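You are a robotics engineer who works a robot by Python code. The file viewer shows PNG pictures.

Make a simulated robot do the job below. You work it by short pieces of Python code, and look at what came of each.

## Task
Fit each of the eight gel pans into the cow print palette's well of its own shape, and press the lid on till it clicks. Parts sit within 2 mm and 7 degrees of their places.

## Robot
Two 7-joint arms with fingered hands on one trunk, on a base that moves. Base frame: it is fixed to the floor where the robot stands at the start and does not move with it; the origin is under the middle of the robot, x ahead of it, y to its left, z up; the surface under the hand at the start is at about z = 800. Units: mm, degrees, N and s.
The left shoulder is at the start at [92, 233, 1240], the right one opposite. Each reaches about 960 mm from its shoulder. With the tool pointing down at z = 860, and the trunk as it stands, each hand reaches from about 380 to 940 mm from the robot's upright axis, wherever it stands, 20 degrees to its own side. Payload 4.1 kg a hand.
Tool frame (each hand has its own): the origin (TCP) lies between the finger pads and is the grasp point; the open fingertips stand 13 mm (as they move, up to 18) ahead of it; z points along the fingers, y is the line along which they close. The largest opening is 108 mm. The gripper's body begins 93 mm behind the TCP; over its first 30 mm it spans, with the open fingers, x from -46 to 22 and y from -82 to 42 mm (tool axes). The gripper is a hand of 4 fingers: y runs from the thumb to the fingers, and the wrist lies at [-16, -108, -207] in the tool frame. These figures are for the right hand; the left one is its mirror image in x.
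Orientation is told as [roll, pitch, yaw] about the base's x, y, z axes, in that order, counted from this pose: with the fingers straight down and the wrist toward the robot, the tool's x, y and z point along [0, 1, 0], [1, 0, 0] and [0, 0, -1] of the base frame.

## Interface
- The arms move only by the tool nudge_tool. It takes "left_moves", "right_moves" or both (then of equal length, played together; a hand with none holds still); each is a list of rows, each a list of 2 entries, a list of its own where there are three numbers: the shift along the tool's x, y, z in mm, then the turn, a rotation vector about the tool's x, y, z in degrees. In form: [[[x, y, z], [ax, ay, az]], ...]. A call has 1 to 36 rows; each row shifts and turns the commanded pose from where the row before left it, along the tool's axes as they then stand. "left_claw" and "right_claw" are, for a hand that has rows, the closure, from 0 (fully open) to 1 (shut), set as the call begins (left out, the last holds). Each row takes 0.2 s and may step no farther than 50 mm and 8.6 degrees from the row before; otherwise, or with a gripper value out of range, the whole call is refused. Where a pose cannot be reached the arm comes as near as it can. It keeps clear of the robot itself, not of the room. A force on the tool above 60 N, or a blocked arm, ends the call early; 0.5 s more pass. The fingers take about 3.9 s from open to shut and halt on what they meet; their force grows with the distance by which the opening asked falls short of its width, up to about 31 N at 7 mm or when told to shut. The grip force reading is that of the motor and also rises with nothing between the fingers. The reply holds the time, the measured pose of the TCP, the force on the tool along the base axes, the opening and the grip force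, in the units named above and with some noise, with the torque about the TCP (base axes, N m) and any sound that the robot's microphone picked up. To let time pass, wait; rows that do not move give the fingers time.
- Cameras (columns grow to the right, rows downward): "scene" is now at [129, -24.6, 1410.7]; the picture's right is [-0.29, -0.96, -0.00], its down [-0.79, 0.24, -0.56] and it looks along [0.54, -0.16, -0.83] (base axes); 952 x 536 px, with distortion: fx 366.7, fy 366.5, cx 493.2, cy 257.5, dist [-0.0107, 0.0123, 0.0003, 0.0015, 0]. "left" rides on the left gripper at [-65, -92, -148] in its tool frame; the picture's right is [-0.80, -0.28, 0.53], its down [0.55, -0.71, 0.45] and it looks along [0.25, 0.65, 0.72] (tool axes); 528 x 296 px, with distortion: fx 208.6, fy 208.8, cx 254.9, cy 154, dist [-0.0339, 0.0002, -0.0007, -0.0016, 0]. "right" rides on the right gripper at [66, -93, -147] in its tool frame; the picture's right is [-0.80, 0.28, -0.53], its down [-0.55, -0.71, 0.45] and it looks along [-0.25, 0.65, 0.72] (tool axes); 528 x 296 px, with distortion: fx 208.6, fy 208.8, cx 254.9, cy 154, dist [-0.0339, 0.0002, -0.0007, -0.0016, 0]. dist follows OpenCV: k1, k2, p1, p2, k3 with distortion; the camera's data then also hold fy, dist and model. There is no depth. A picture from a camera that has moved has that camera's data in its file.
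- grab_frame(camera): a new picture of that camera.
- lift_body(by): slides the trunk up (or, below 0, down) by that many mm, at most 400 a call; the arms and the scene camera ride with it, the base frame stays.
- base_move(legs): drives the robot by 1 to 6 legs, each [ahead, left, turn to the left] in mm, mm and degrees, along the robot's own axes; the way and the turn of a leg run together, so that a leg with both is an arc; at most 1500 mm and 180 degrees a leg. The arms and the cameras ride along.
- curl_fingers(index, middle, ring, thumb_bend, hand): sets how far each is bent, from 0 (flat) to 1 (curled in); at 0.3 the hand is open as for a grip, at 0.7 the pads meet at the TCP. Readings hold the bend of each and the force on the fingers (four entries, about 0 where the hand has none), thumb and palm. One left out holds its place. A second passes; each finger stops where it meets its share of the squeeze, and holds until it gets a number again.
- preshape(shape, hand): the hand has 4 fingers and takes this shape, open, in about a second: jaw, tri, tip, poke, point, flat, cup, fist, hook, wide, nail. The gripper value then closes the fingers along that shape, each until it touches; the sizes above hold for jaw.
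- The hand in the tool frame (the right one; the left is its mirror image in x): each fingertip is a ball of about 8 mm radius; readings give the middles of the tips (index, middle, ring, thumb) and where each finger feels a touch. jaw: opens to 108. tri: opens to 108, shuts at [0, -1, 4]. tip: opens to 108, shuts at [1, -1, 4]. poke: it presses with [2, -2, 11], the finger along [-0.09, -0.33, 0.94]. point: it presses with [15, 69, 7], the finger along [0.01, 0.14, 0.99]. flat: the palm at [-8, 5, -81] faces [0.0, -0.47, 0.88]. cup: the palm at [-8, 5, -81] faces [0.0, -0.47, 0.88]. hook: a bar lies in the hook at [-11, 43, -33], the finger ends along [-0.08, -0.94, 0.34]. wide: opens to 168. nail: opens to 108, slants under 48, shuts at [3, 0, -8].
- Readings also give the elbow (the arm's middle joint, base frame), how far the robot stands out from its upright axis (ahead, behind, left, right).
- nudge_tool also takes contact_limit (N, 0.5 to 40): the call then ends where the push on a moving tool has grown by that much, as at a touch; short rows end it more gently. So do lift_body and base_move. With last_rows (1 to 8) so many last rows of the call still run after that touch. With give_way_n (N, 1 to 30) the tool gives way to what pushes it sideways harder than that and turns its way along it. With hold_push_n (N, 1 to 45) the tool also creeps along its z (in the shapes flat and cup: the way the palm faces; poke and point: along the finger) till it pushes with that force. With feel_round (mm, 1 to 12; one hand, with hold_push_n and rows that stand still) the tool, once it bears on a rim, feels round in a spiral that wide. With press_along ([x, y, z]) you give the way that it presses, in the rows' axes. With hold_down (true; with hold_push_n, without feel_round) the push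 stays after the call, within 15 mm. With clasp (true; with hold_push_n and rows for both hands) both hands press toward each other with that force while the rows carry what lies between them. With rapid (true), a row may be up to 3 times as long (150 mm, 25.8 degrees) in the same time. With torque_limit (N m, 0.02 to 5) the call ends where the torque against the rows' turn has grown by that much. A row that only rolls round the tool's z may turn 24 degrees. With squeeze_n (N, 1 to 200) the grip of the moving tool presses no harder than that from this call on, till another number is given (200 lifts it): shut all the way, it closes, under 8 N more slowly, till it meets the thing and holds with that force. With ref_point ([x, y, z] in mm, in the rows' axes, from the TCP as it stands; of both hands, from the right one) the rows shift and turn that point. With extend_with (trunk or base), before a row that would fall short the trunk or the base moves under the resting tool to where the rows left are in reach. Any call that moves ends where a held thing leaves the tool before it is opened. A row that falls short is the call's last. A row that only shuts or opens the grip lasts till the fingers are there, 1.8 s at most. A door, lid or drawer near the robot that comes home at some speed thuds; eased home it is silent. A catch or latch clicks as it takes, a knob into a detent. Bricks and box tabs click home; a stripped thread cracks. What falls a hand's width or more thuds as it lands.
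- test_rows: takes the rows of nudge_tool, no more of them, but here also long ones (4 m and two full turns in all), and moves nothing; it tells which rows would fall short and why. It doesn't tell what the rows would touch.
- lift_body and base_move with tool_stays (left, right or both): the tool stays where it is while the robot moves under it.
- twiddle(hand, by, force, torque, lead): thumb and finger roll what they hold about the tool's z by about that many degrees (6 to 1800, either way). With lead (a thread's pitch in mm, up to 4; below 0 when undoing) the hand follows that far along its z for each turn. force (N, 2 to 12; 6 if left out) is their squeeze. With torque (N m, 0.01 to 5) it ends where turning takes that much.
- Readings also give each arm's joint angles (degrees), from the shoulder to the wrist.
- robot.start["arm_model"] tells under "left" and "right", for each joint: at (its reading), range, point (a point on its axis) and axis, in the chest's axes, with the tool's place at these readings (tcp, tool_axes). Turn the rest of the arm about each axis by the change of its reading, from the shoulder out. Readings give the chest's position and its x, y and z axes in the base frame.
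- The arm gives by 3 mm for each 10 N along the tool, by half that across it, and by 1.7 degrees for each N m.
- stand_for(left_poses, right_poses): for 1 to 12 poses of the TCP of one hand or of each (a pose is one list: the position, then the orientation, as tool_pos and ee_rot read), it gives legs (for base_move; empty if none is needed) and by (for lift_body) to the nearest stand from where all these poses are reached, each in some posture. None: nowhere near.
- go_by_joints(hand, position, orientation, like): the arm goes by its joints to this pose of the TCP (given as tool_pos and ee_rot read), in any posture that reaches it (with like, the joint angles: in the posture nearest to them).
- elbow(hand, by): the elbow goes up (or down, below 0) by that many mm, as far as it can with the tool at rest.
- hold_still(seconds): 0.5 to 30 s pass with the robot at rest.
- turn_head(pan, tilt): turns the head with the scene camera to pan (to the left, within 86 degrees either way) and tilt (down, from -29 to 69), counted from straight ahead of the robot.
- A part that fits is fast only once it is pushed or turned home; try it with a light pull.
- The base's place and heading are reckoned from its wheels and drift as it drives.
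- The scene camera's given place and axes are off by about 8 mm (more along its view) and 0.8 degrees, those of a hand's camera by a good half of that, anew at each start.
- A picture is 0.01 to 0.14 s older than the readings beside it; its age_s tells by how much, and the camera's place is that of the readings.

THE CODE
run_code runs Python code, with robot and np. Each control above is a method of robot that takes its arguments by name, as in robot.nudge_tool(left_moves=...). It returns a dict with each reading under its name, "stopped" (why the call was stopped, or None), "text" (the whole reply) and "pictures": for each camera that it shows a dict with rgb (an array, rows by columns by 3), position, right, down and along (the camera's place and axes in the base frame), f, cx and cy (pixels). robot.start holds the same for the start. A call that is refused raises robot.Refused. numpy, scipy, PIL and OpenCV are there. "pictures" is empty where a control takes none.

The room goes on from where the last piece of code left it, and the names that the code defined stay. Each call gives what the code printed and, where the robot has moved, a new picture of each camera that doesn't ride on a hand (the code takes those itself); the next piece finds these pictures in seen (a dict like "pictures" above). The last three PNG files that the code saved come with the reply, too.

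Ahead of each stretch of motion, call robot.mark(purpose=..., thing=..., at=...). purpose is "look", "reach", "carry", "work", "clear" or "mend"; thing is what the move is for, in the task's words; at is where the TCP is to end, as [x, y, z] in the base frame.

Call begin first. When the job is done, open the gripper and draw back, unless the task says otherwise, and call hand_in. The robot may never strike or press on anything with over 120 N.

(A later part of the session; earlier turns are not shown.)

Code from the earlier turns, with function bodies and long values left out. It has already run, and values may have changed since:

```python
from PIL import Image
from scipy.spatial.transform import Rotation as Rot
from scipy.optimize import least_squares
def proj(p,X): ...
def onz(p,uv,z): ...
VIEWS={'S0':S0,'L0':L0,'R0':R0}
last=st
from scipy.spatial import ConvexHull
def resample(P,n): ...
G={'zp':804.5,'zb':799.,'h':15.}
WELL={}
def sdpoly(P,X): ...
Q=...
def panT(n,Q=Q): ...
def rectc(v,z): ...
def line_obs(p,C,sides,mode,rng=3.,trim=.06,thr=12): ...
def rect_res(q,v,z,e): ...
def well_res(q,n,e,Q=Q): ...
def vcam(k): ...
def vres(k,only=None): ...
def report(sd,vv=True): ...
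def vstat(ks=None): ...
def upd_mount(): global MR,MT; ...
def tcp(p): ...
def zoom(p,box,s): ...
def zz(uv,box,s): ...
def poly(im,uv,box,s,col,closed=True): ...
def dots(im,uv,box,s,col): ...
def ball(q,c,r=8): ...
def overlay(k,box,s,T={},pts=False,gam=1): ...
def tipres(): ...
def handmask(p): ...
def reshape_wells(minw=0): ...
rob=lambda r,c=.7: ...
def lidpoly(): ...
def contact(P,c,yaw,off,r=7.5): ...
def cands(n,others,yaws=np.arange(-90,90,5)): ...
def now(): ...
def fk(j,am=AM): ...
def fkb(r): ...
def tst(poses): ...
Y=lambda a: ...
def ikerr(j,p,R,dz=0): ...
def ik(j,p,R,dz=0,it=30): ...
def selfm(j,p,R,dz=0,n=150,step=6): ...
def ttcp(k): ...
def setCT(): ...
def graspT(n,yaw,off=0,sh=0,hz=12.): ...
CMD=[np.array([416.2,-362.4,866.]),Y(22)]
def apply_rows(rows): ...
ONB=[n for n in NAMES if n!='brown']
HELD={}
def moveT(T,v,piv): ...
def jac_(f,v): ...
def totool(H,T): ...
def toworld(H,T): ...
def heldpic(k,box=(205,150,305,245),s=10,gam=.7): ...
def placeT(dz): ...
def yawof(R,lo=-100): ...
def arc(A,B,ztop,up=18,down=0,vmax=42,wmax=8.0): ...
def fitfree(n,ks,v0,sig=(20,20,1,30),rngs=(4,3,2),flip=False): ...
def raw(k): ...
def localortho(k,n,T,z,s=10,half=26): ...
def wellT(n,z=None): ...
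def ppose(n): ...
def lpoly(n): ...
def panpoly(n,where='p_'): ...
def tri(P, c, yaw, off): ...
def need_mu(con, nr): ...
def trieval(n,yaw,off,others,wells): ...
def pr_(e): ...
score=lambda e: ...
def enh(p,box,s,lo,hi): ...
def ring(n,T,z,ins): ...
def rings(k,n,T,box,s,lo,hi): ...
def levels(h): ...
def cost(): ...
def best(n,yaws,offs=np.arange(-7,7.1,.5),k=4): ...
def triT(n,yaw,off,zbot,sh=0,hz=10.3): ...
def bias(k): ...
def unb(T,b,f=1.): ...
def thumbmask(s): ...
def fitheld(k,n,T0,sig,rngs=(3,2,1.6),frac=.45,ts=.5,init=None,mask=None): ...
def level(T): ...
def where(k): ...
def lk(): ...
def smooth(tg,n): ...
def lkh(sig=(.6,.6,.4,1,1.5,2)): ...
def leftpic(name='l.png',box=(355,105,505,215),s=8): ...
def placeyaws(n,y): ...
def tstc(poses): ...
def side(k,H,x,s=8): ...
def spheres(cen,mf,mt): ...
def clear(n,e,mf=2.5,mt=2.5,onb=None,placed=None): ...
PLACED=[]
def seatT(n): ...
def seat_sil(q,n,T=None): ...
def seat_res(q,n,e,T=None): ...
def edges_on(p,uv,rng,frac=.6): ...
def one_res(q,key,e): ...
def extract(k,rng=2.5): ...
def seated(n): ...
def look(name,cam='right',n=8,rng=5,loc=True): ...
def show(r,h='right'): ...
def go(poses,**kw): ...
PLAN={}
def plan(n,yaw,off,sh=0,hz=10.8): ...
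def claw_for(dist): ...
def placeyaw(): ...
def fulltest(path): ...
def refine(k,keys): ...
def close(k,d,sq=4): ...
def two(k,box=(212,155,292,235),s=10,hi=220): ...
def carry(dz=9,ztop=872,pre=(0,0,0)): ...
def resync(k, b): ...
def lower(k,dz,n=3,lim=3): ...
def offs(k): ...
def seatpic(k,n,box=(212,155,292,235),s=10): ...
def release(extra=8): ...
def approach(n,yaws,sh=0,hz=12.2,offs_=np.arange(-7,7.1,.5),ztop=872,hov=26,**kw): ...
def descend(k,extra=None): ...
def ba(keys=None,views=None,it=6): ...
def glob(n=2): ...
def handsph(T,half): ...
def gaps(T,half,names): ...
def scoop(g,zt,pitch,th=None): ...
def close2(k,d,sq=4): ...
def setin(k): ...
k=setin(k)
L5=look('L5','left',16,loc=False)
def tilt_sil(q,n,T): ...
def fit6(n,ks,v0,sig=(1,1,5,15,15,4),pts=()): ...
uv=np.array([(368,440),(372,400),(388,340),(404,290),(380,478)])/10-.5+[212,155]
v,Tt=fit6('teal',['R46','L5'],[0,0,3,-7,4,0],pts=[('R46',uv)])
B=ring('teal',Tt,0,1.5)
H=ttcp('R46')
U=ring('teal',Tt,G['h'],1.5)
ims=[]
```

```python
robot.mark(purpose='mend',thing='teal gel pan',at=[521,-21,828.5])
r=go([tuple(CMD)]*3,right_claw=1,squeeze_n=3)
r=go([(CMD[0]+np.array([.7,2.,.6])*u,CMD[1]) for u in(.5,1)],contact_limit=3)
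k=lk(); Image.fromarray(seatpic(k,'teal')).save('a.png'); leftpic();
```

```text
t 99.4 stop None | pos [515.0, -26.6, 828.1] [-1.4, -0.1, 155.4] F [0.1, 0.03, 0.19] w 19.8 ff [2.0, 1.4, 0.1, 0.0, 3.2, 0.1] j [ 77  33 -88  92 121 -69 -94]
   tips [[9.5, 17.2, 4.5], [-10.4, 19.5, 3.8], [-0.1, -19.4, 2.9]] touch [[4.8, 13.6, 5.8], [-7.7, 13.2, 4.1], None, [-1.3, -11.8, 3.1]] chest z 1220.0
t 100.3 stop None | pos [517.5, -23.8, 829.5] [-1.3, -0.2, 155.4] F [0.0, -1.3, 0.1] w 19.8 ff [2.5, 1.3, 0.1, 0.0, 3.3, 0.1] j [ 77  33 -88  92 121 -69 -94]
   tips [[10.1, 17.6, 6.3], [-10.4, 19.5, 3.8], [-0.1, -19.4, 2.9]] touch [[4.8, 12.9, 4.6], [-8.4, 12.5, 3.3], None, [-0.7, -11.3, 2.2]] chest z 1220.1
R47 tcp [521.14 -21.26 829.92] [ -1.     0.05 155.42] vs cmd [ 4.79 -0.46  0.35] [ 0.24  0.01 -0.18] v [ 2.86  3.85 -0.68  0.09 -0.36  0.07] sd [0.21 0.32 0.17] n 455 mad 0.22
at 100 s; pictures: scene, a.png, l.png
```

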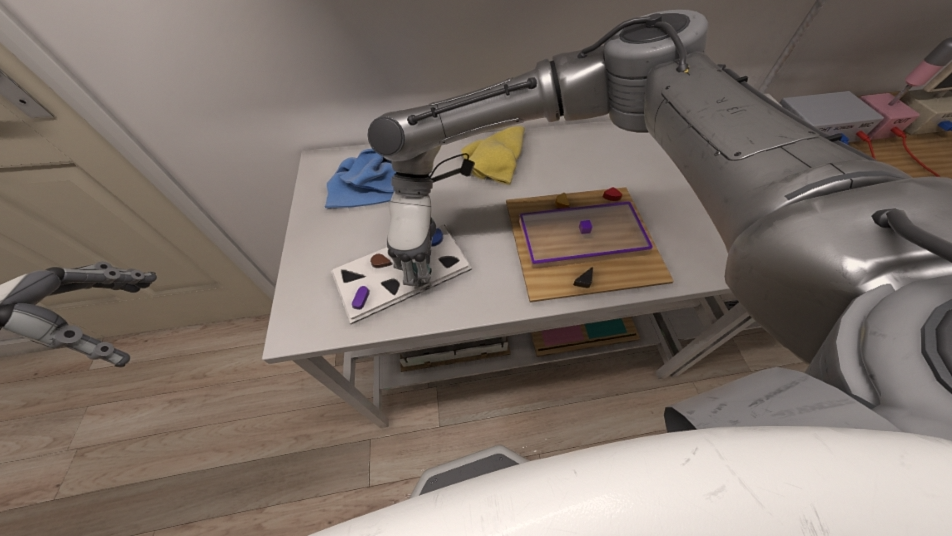

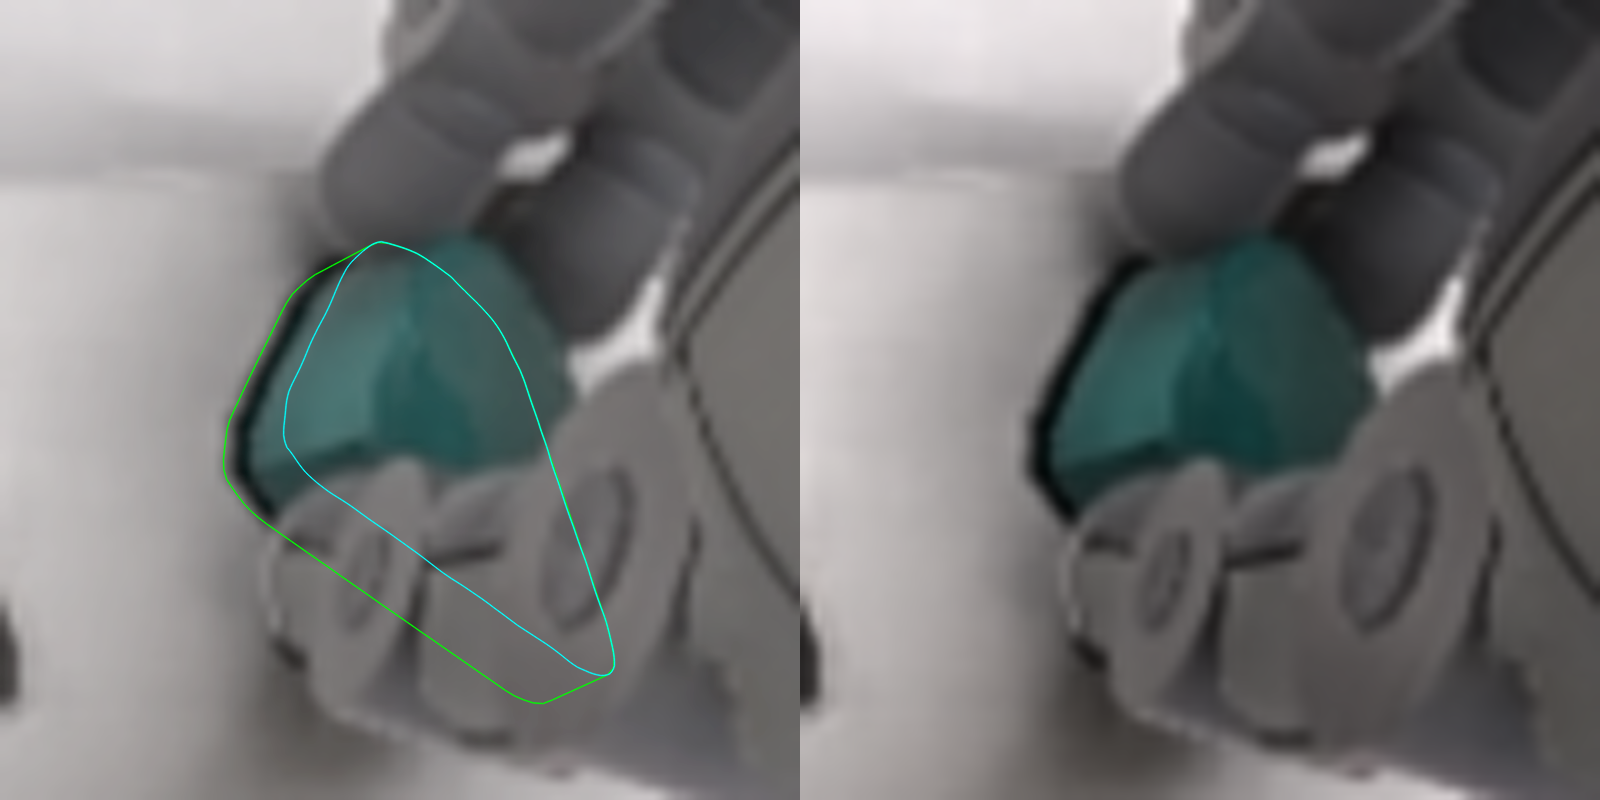

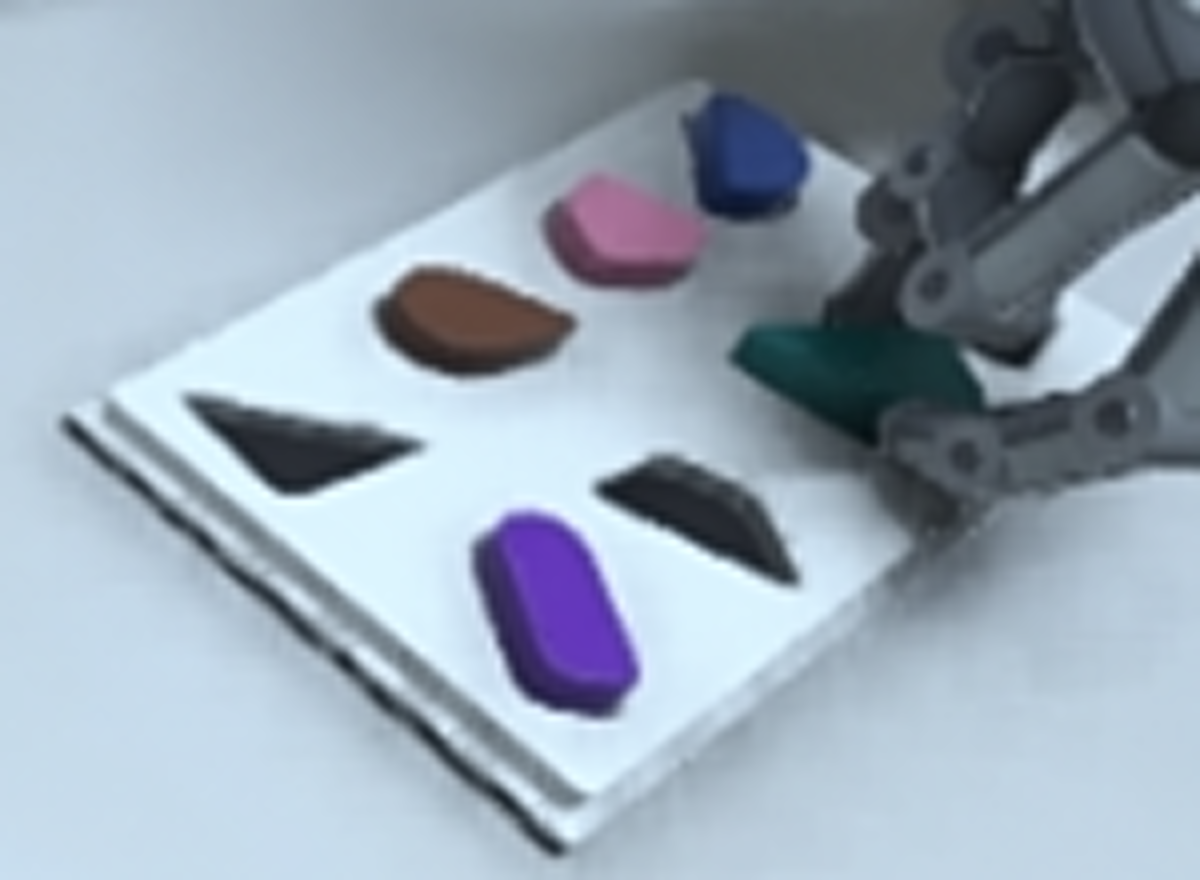

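```python
b=bias(k)
r=go([(CMD[0]+np.array([.2,.4,-2.])*u,CMD[1]) for u in(.5,1)],contact_limit=3.5); k=lk()
if r['stopped']: resync(k,b)
Image.fromarray(seatpic(k,'teal')).save('b.png')
robot.mark(purpose='clear',thing='teal gel pan',at=(CMD[0]+[0,0,35]).tolist())
r=go([tuple(CMD)]*2,right_claw=claw_for(48)); k=lk(); Image.fromarray(seatpic(k,'teal')).save('a.png'); leftpic();
```

```text
t 101.5 stop stopped in row 2 (right hand): the force on the tool changed by as much as was asked; the commanded pose now lies on the row's line, as far along as the tool got | pos [515.3, -23.9, 828.5] [-1.3, -0.1, 155.4] F [0.4, -3.1, 1.5] w 19.9 ff [3.1, 1.1, 0.1, 0.0, 4.1, 0.1] j [ 77  33 -88  92 121 -69 -94]
   tips [[9.3, 17.0, 5.3], [-10.4, 19.5, 3.8], [-0.1, -19.4, 2.9]] touch [[8.9, 14.0, 7.6], [-8.1, 13.2, 3.1], None, [-2.0, -13.4, 4.7]] chest z 1220.1
R48 tcp [520.63 -21.76 827.69] [ -0.95   0.02 155.44] vs cmd [ 4.09 -1.36  0.13] [ 0.29 -0.02 -0.15] v [ 3.65  3.31 -2.27  0.08 -0.39  0.03] sd [0.21 0.31 0.18] n 459 mad 0.23
t 103.2 stop None | pos [516.7, -22.1, 827.5] [-1.4, -0.1, 155.4] F [-0.37, -0.86, 0.67] w 28.5 ff [0.0, 0.1, 0.0, 0.0, 0.1, 0.0] j [ 77  33 -88  91 121 -69 -94]
   tips [[9.6, 23.7, 5.4], [-9.7, 22.8, 3.5], [-1.8, -23.2, 2.9]] touch None chest z 1220.0
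R49 tcp [521.6  -20.66 827.77] [ -1.01   0.06 155.46] vs cmd [ 5.06 -0.26  0.44] [ 0.23  0.02 -0.14] v [ 2.6   3.63 -1.11  0.05 -0.25  0.13] sd [0.2  0.31 0.17] n 460 mad 0.23
at 103 s; pictures: scene, b.png, a.png, l.png
```

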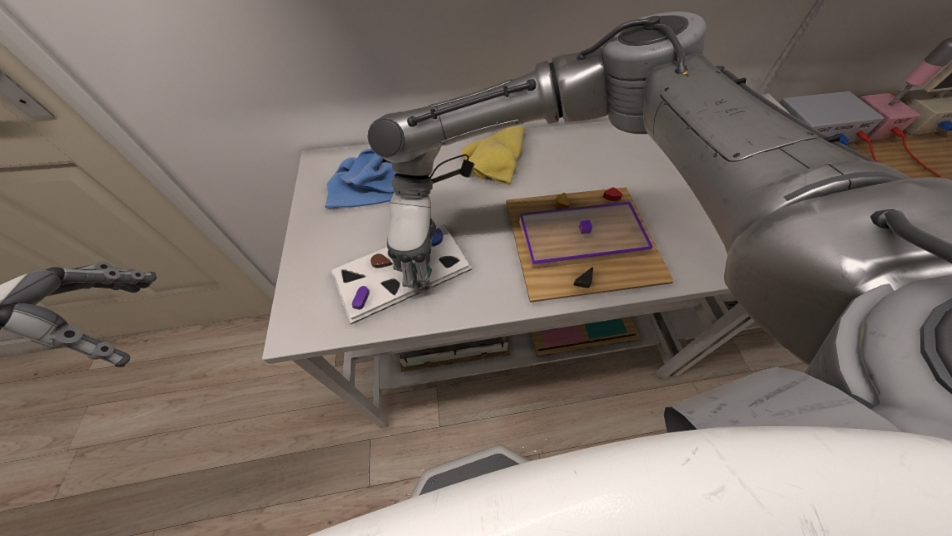

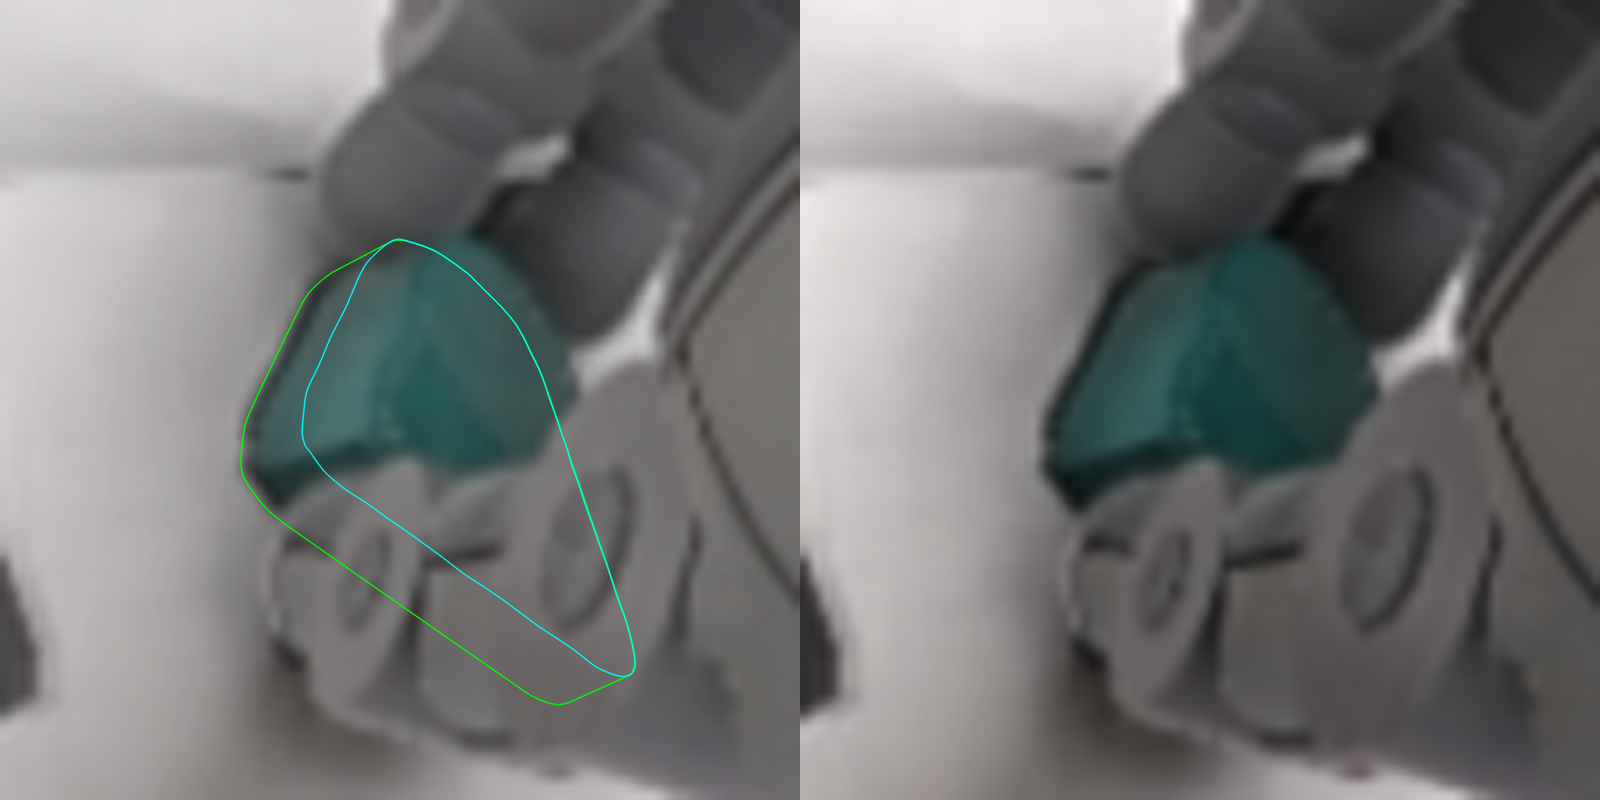

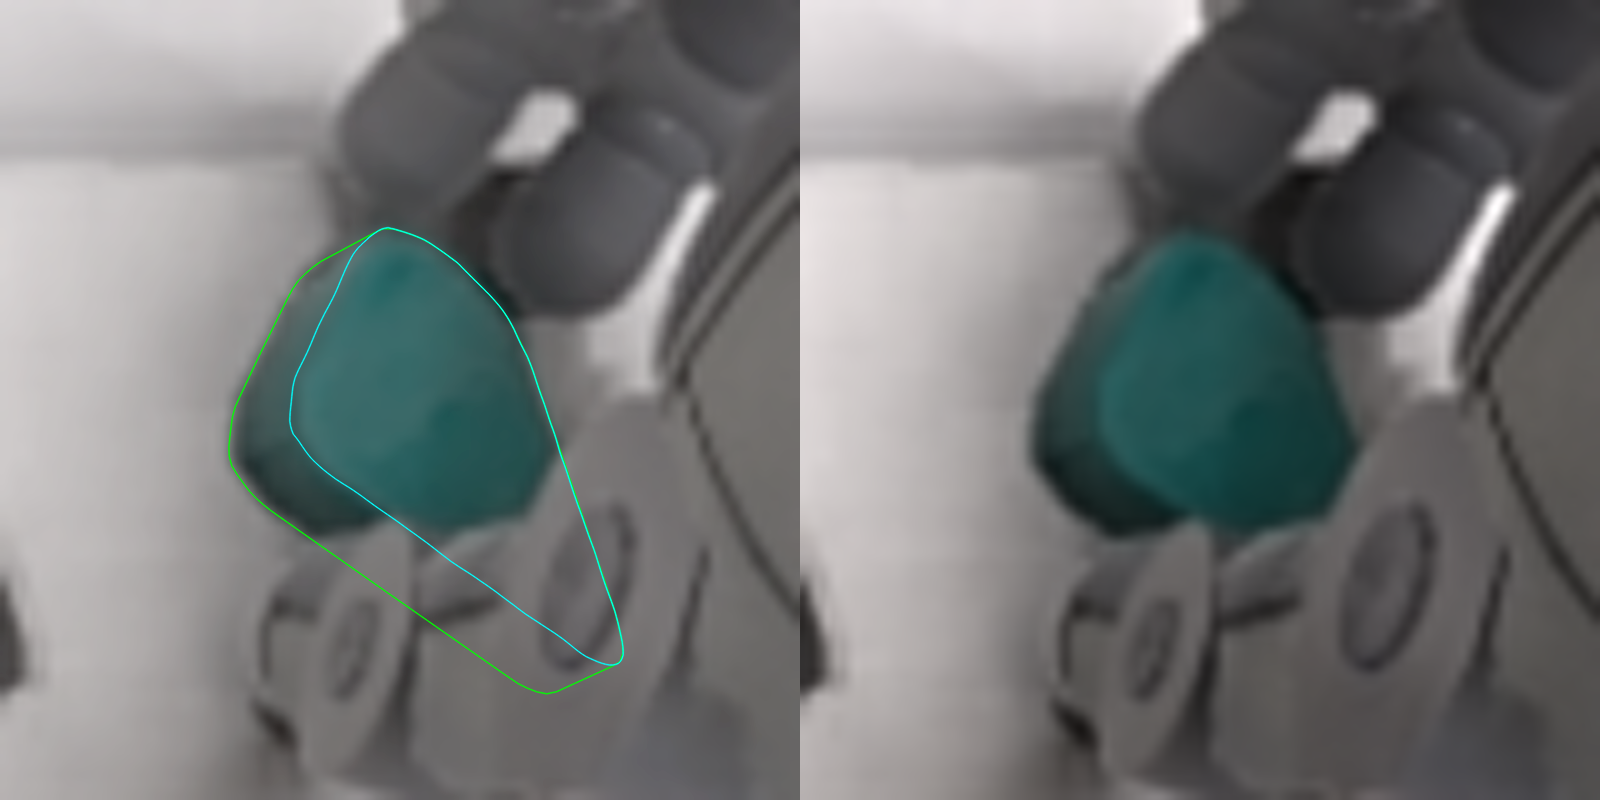

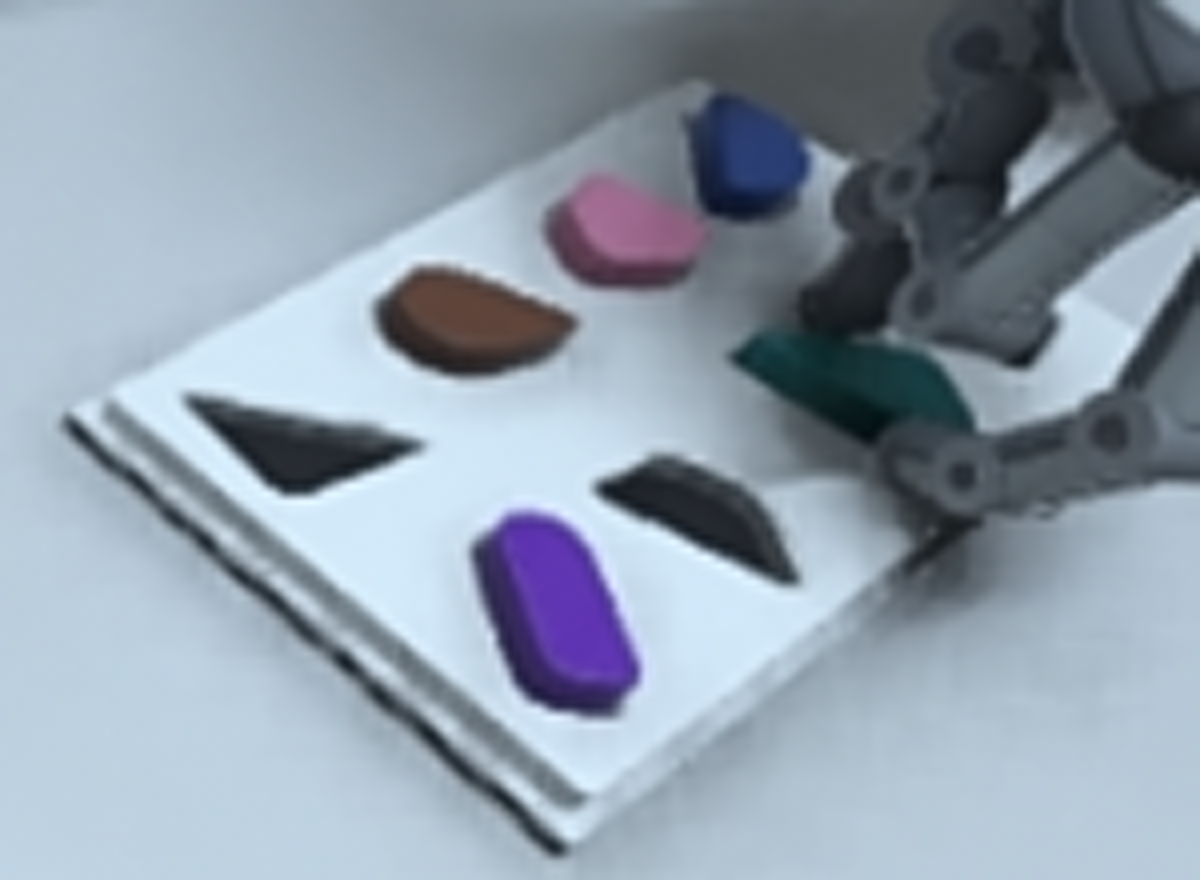

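```python
PLACED.append('teal')
print(onz(vcam('S1'),[600,120],800),onz(vcam('S1'),[700,111],800))
k=approach('red',range(160,178,2),sh=-1.5,hz=12.6,offs_=np.arange(0,5.1,.5),ztop=878,right_claw=claw_for(51))
```

```text
[ 867.41 -581.88  800.  ] [ 821.31 -869.93  800.  ]
  yaw  170 off  3.5 mu  2.2 worst  8.8 ang [-15.  17.   2.] dy  1.3 w 27.7 lid 10.7 pan 87.9 gold well 16.9 blue
  yaw  170 off  3.0 mu  3.1 worst  9.9 ang [-14.  18.   3.] dy  1.6 w 27.7 lid 10.6 pan 87.9 gold well 16.8 blue
red grasp [ 598.96 -465.19  823.84] mu 2 9 [-15.  17.   2.] dy 1.3 centres apart 40.7
{'lid': (0.7, 56.5)}
15 None
t 106.6 stop None | pos [598.4, -466.1, 849.0] [-0.2, -0.2, 170.1] F [0.4, -0.5, -0.6] w 30.9 ff [0.1, 0.0, 0.0, 0.1, 0.0, 0.0] j [  70   56  -88   61  115 -101 -154]
   tips [[9.5, 24.3, 4.8], [-9.6, 25.3, 3.5], [-1.5, -24.5, 3.1]] touch None chest z 1221.4
R50 tcp [ 595.81 -464.55  846.89] [ -0.16  -0.35 170.05] vs cmd [-3.15  0.64 -2.95] [-0.16 -0.35  0.05] v [ 0.61 -1.79  1.89  0.13  0.15  0.04] sd [0.3  0.37 0.35] n 300 mad 0.15
to go [  3.15  -0.64 -23.05]
at 107 s; pictures: scene, r.png
```

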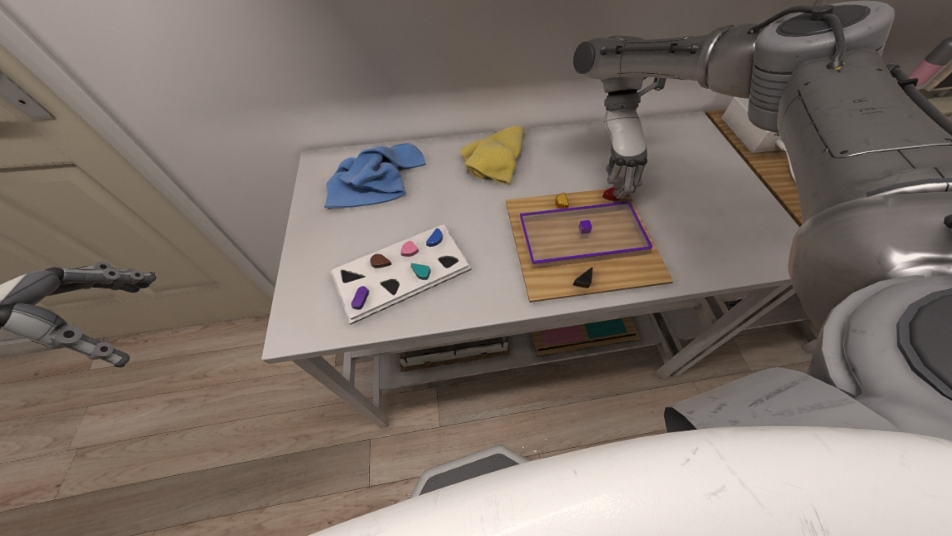

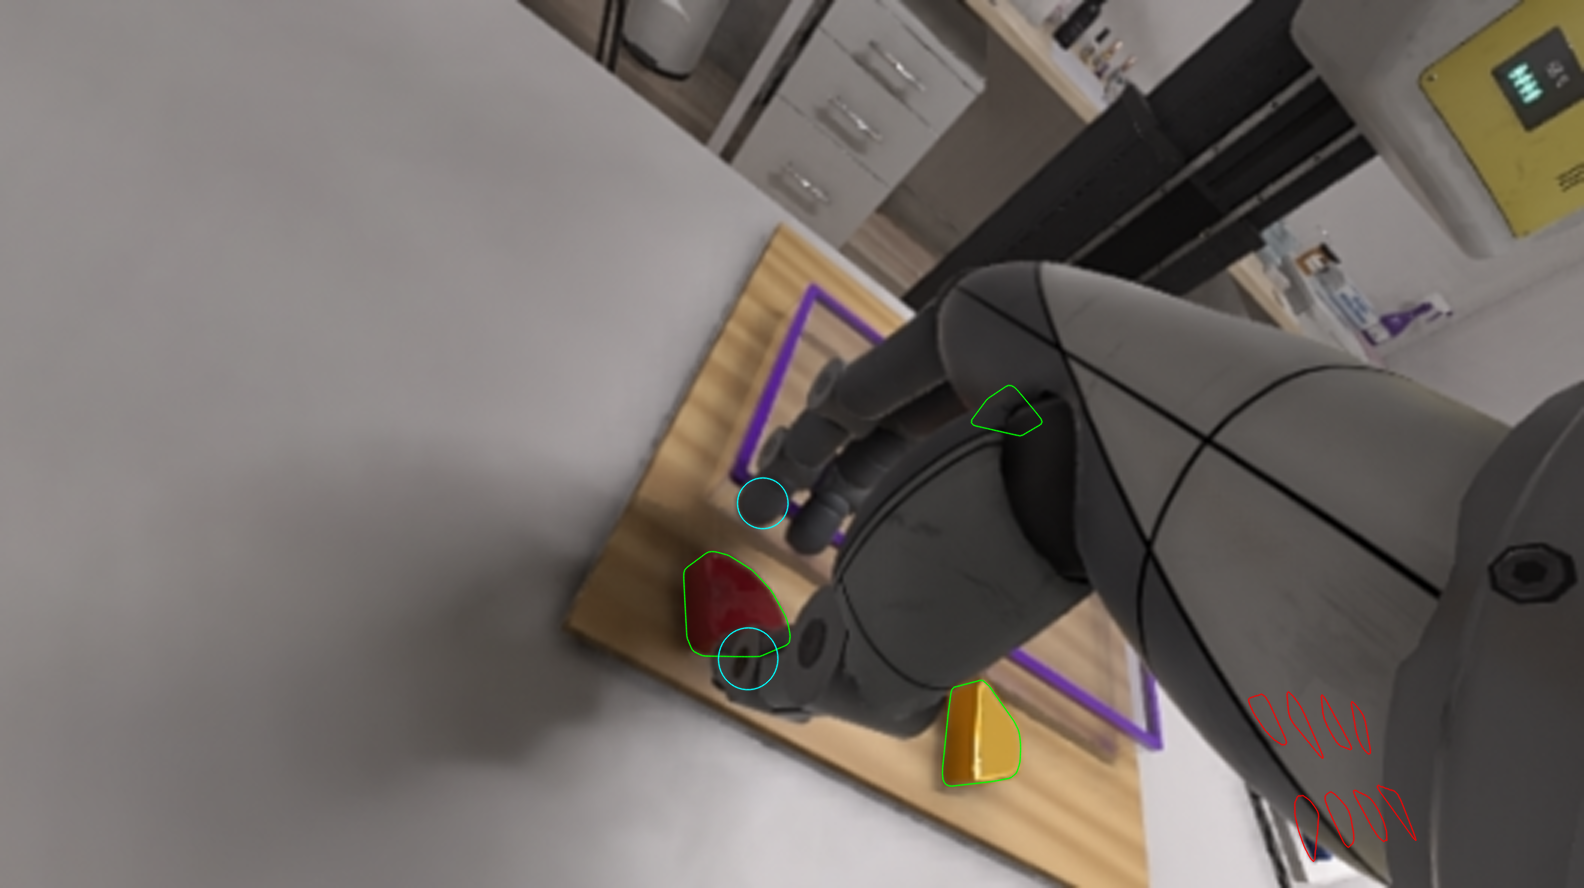

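```python
PLAN['sh']=-2.2
r,k,d=descend(k); print(gaps(ttcp(k),24.6,['red']))
if not r['stopped'] and np.abs(d).max()<3:
    k=close(k,d*[1,0,1]+[0,max(-1,min(1.5,d[1]+1.5)),0]); Image.fromarray(two(k,hi=150)).save('b.png')
```

```text
red grasp [ 599.52 -465.4   823.84] mu 4 10 [-16.  20.   3.] dy 1.3 centres apart 40.7
t 108.2 stop stopped in row 3 (right hand): the force on the tool changed by as much as was asked; the commanded pose now lies on the row's line, as far along as the tool got | pos [604.0, -468.7, 829.0] [0.0, 0.1, 169.9] F [0.0, -1.1, -0.2] w 32.5 ff [0.0, 0.5, 0.0, 0.0, 0.1, 0.0] j [  69   54  -88   57  114 -100 -156]
   tips [[9.6, 23.5, 4.6], [-10.5, 24.4, 4.7], [-1.5, -24.5, 3.1]] touch [None, [-8.9, 44.4, 0.5], None, None] chest z 1221.3
R51 tcp [ 600.56 -466.31  828.84] [  0.07   0.21 169.93] vs cmd [-2.15 -0.32  2.18] [-0.07 -0.11 -0.03] v [ 0.22 -1.59  3.34 -0.02  0.01  0.18] sd [0.4  0.58 0.38] n 239 mad 0.21
left to go (tool axes) [-0.72  1.17  5.  ]
{'lid': (5.0, 5.3, 60.7), 'red': (-0.1, 0.6, 8.5)}
at 108 s; pictures: scene
```

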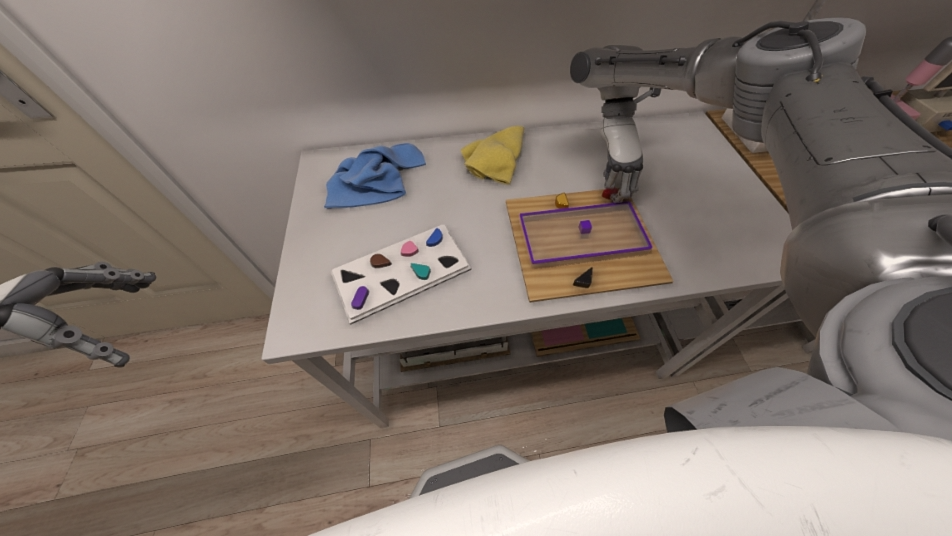

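```python
c=tuple(CMD); r=go([(c[0]+c[1]@np.array(s),c[1]) for s in((-.3,-2.5,.2),(-.6,-5,1.5),(-.7,-7,3.3),(-.7,-8,4.8))],contact_limit=3); ONB.remove('red'); k=lk(); ONB.append('red')
v=Q['p_red']; f=fitfree('red',[k],[v[0]+7,v[1]-1.2,G['zb'],v[2]],(5,5,.05,10),(5,3,2,2)); print(f[0],v,f[2:]); vstat([k])
Image.fromarray(overlay(k,(180,130,320,260),8,T={'red':f[1]},gam=.6)).save('b.png')
```

```text
t 109.4 stop None | pos [612.8, -469.7, 824.4] [-0.1, 0.1, 169.9] F [-0.3, 0.1, -0.6] w 32.8 ff [0.0, 0.1, 0.0, 0.1, 0.1, 0.0] j [  69   51  -88   52  113 -101 -159]
   tips [[9.6, 23.5, 4.6], [-10.1, 24.6, 3.4], [-1.5, -24.5, 3.1]] touch None chest z 1221.4
R52 tcp [ 609.15 -468.11  822.95] [ -0.04   0.15 170.02] vs cmd [-1.58 -1.4  -3.96] [-0.19 -0.17  0.05] v [ 0.9  -0.76  3.08  0.12  0.08  0.05] sd [0.44 0.68 0.41] n 181 mad 0.11
Traceback (most recent call last):
  File "code69", line 3, in <module>
    v=Q['p_red']; f=fitfree('red',[k],[v[0]+7,v[1]-1.2,G['zb'],v[2]],(5,5,.05,10),(5,3,2,2)); print(f[0],v,f[2:]); vstat([k])
                    ~~~~~~~^^^^^^^^^^^^^^^^^^^^^^^^^^^^^^^^^^^^^^^^^^^^^^^^^^^^^^^^^^^^^^^^^
  File "code25", line 19, in fitfree
    f=least_squares(fn,v,jac=lambda v:jac_(fn,v)); v=f.x
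  File "code25", line 18, in <lambda>
    fn=lambda v:np.r_[np.concatenate([rob(pan_res(q,n,T(v),e)[0]/s/.5) for q,e,s in E]),(v-v0)/sig]
                      ~~~~~~~~~~~~~~^^^^^^^^^^^^^^^^^^^^^^^^^^^^^^^^^^^^^^^^^^^^^^^^^^^
ValueError: need at least one array to concatenate
at 109 s; pictures: scene
```

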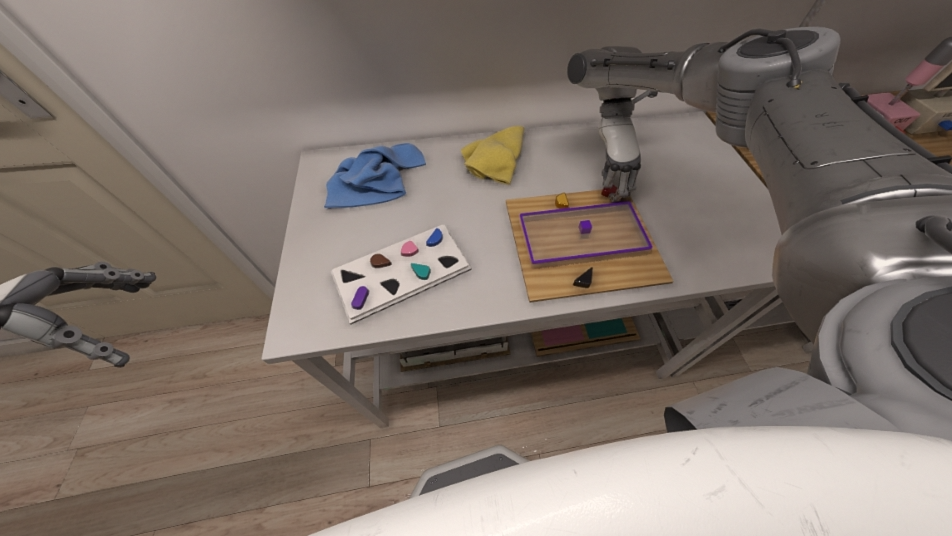

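```python
k='R52'
p=VIEWS[k]; print(p.keys(), p['rgb'].mean(), p.get('pans'))
Tn=(np.array([603,-462.5,G['zb']]),Rot.from_euler('z',175,degrees=True).as_matrix())
print(panT('red'))
Image.fromarray(overlay(k,(160,60,380,230),5,T={'red':Tn},gam=.55)).save('a.png')
Image.fromarray(overlay(k,(0,0,528,296),3,T={'red':Tn},gam=.55)).save('r.png')
```

```text
dict_keys(['position', 'right', 'down', 'along', 'f', 'cx', 'cy', 'fy', 'dist', 'model', 'age_s', 'rgb', 'f32', 'sd', 'cam', 'read', 'occ', 'pans', 'wells', 'seated', 'lidhome', 'g', '_R', 'occ2']) 106.90396362271362 ['black', 'gold']
(array([ 595.69, -461.25,  807.44]), array([[-1.  , -0.09,  0.  ],
       [ 0.09, -1.  ,  0.  ],
       [ 0.  ,  0.  ,  1.  ]]))
at 109 s; pictures: a.png, r.png
```

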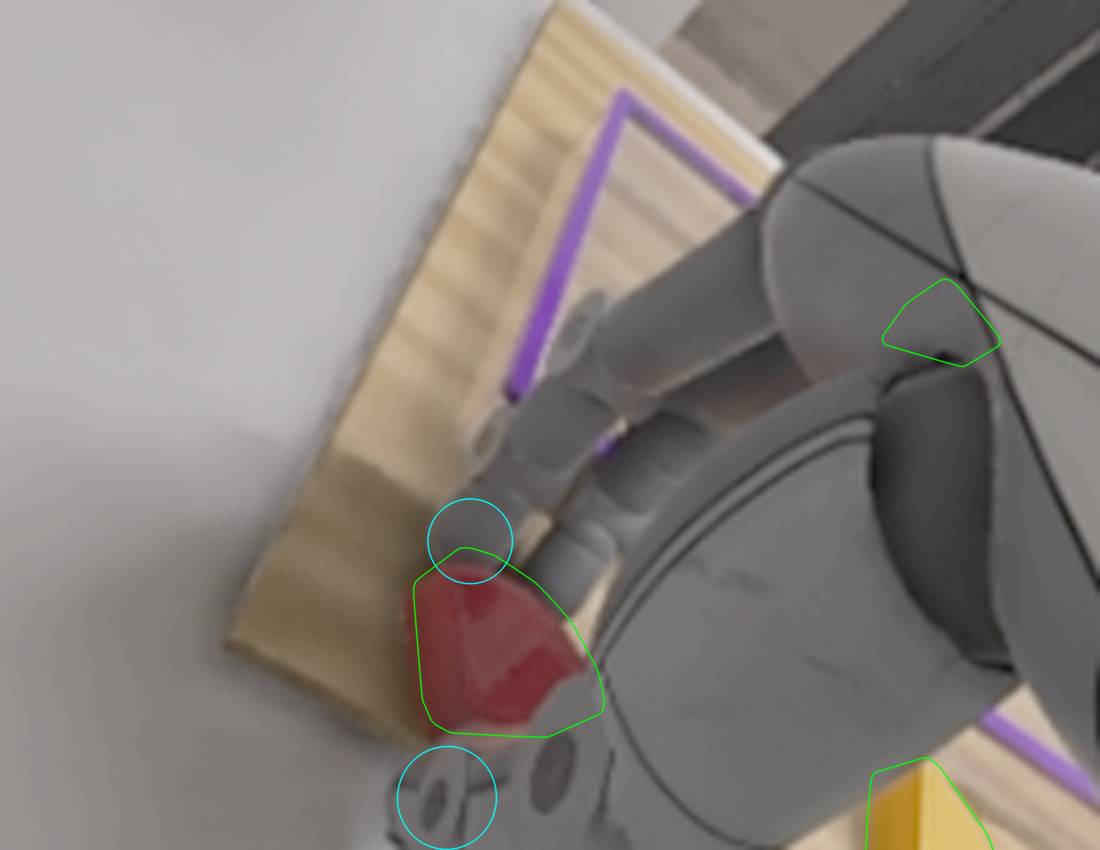

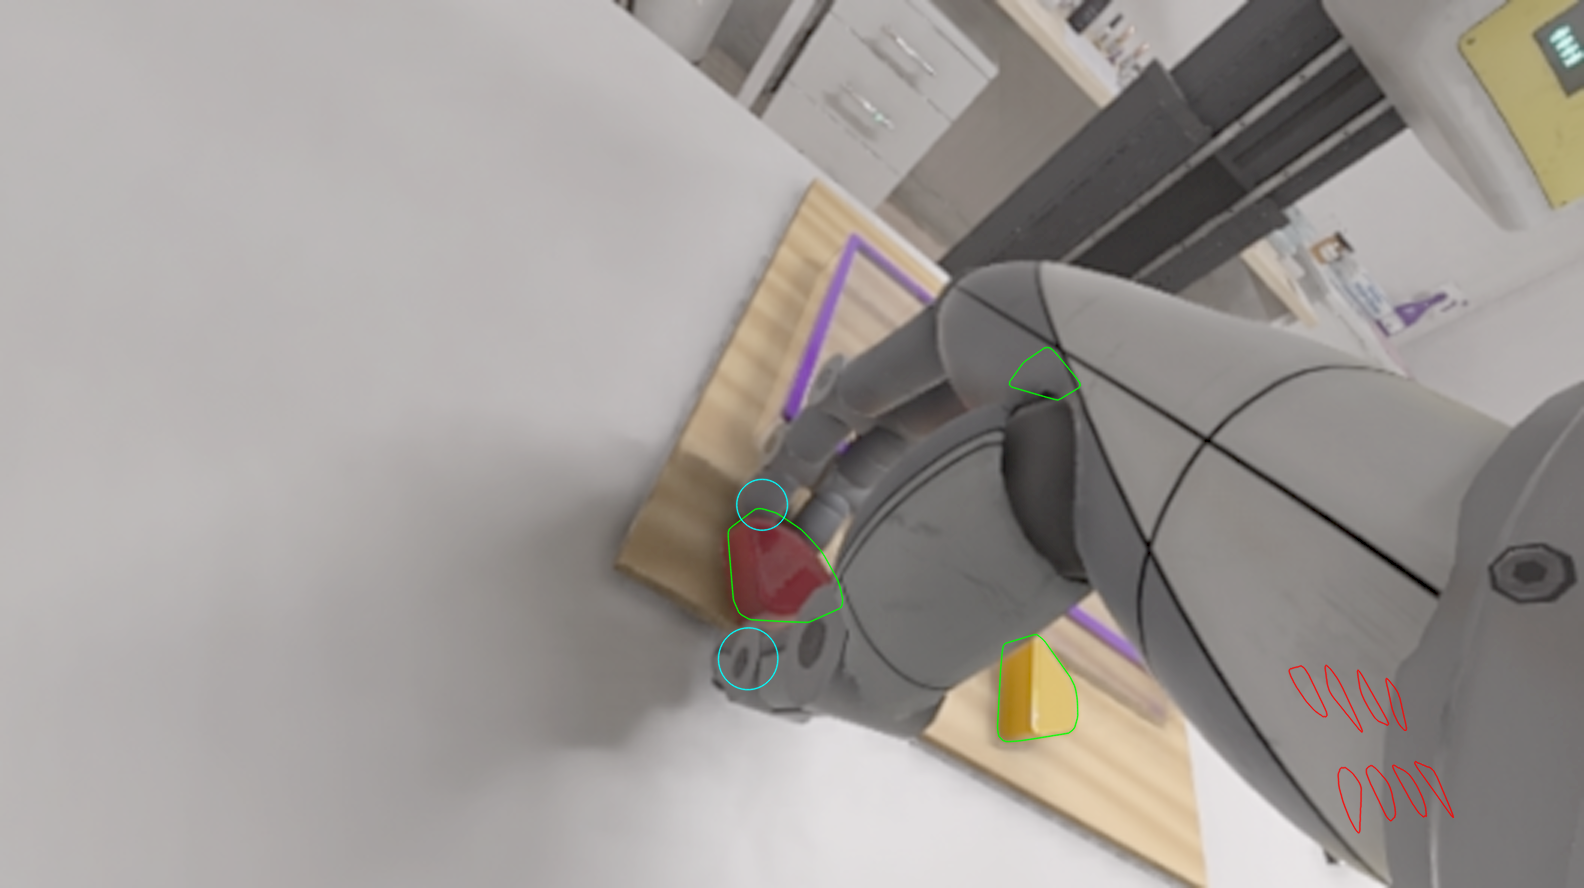

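```python
k='R52'
p=VIEWS[k]; print(p['occ2'].mean(), p['occ'].mean())
f0=p['f32'].copy(); p['f32']=255*(f0/255.)**.6*1.6
try:
    v,T,c,n=fitfree('red',[k],[605.5,-464,G['zb'],175],sig=(5,5,.05,6),rngs=(4,3,2))
    print(v,c,n)
finally:
    p['f32']=f0
Image.fromarray(overlay(k,(200,130,320,230),9,T={'red':T},gam=.55)).save('a.png')
print(totool(ttcp(k),T)[0], last['right_fingertips'])
```

```text
0.061591420966420965 0.25318002661752664
[ 602.04 -465.72  807.44  171.49] 24.398755251047604 35
[-1.12  7.46 15.5 ] [[9.6, 23.5, 4.6], [-10.1, 24.6, 3.4], [-26.9, -6.8, -59.4], [-1.5, -24.5, 3.1]]
at 109 s; pictures: a.png
```

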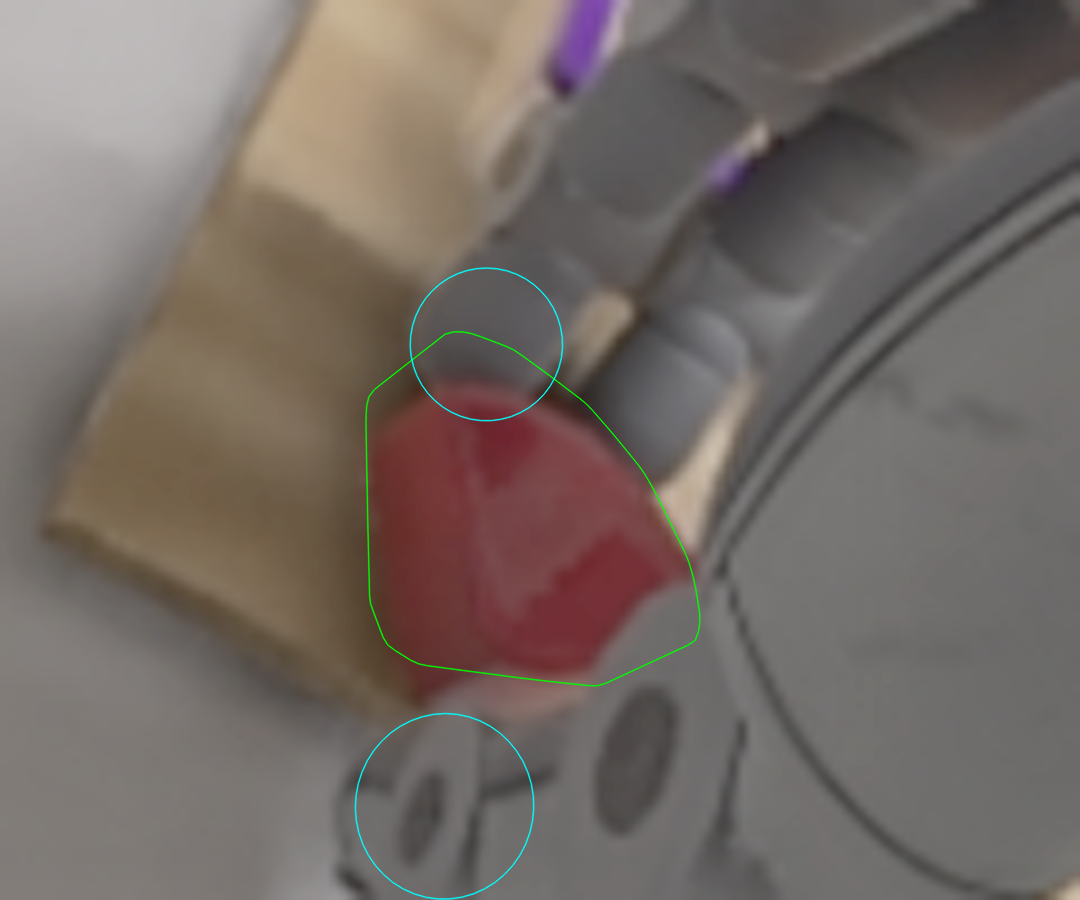

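```python
k='R52'
p=VIEWS[k]; keep={a:p[a] for a in('f32','occ','occ2')}
f=keep['f32']; red=(f[...,0]-f[...,1])/(f.sum(-1)+10)*900
p['f32']=np.dstack([red,red*0,red*0]).astype(np.float32); p['occ']=thumbmask(p); p['occ2']=p['occ2']*0
try:
    v,T,c,n=fitfree('red',[k],[606.5,-465.5,G['zb'],174],sig=(5,5,.05,6),rngs=(4,3,2))
    print(v,c,n)
finally:
    p.update(keep)
Image.fromarray(overlay(k,(200,130,320,230),9,T={'red':T},gam=.55)).save('a.png')
print(totool(ttcp(k),T)[0], last['right_fingertips'])
old=Q['p_red'].copy(); Q['p_red']=np.array([v[0],v[1],v[3]])
for off in(2,3.5,5): 
    e=trieval('red',170,off,[],[]); Tt=triT('red',170,off,G['zb'],0,13.2); print(off,round(e['mu']),round(e['worst']),e['ang'],e['dy'],Tt[1].T@(Tt[0]-ttcp(k)[0]))
```

```text
[ 604.52 -463.68  807.44  177.89] 29.22596394948701 77
[-3.55  5.37 15.5 ] [[9.6, 23.5, 4.6], [-10.1, 24.6, 3.4], [-26.9, -6.8, -59.4], [-1.5, -24.5, 3.1]]
2 7 16 [-6.55 17.02  4.88] 1.5615881696621763 [-1.63  2.84 -0.88]
3.5 4 15 [-13.02  18.39   2.98] 0.8730643078426183 [-0.13  2.83 -0.88]
5 9 22 [-19.89  15.73  -5.89] 0.003891756078473918 [ 1.37  2.84 -0.88]
at 109 s; pictures: a.png
```

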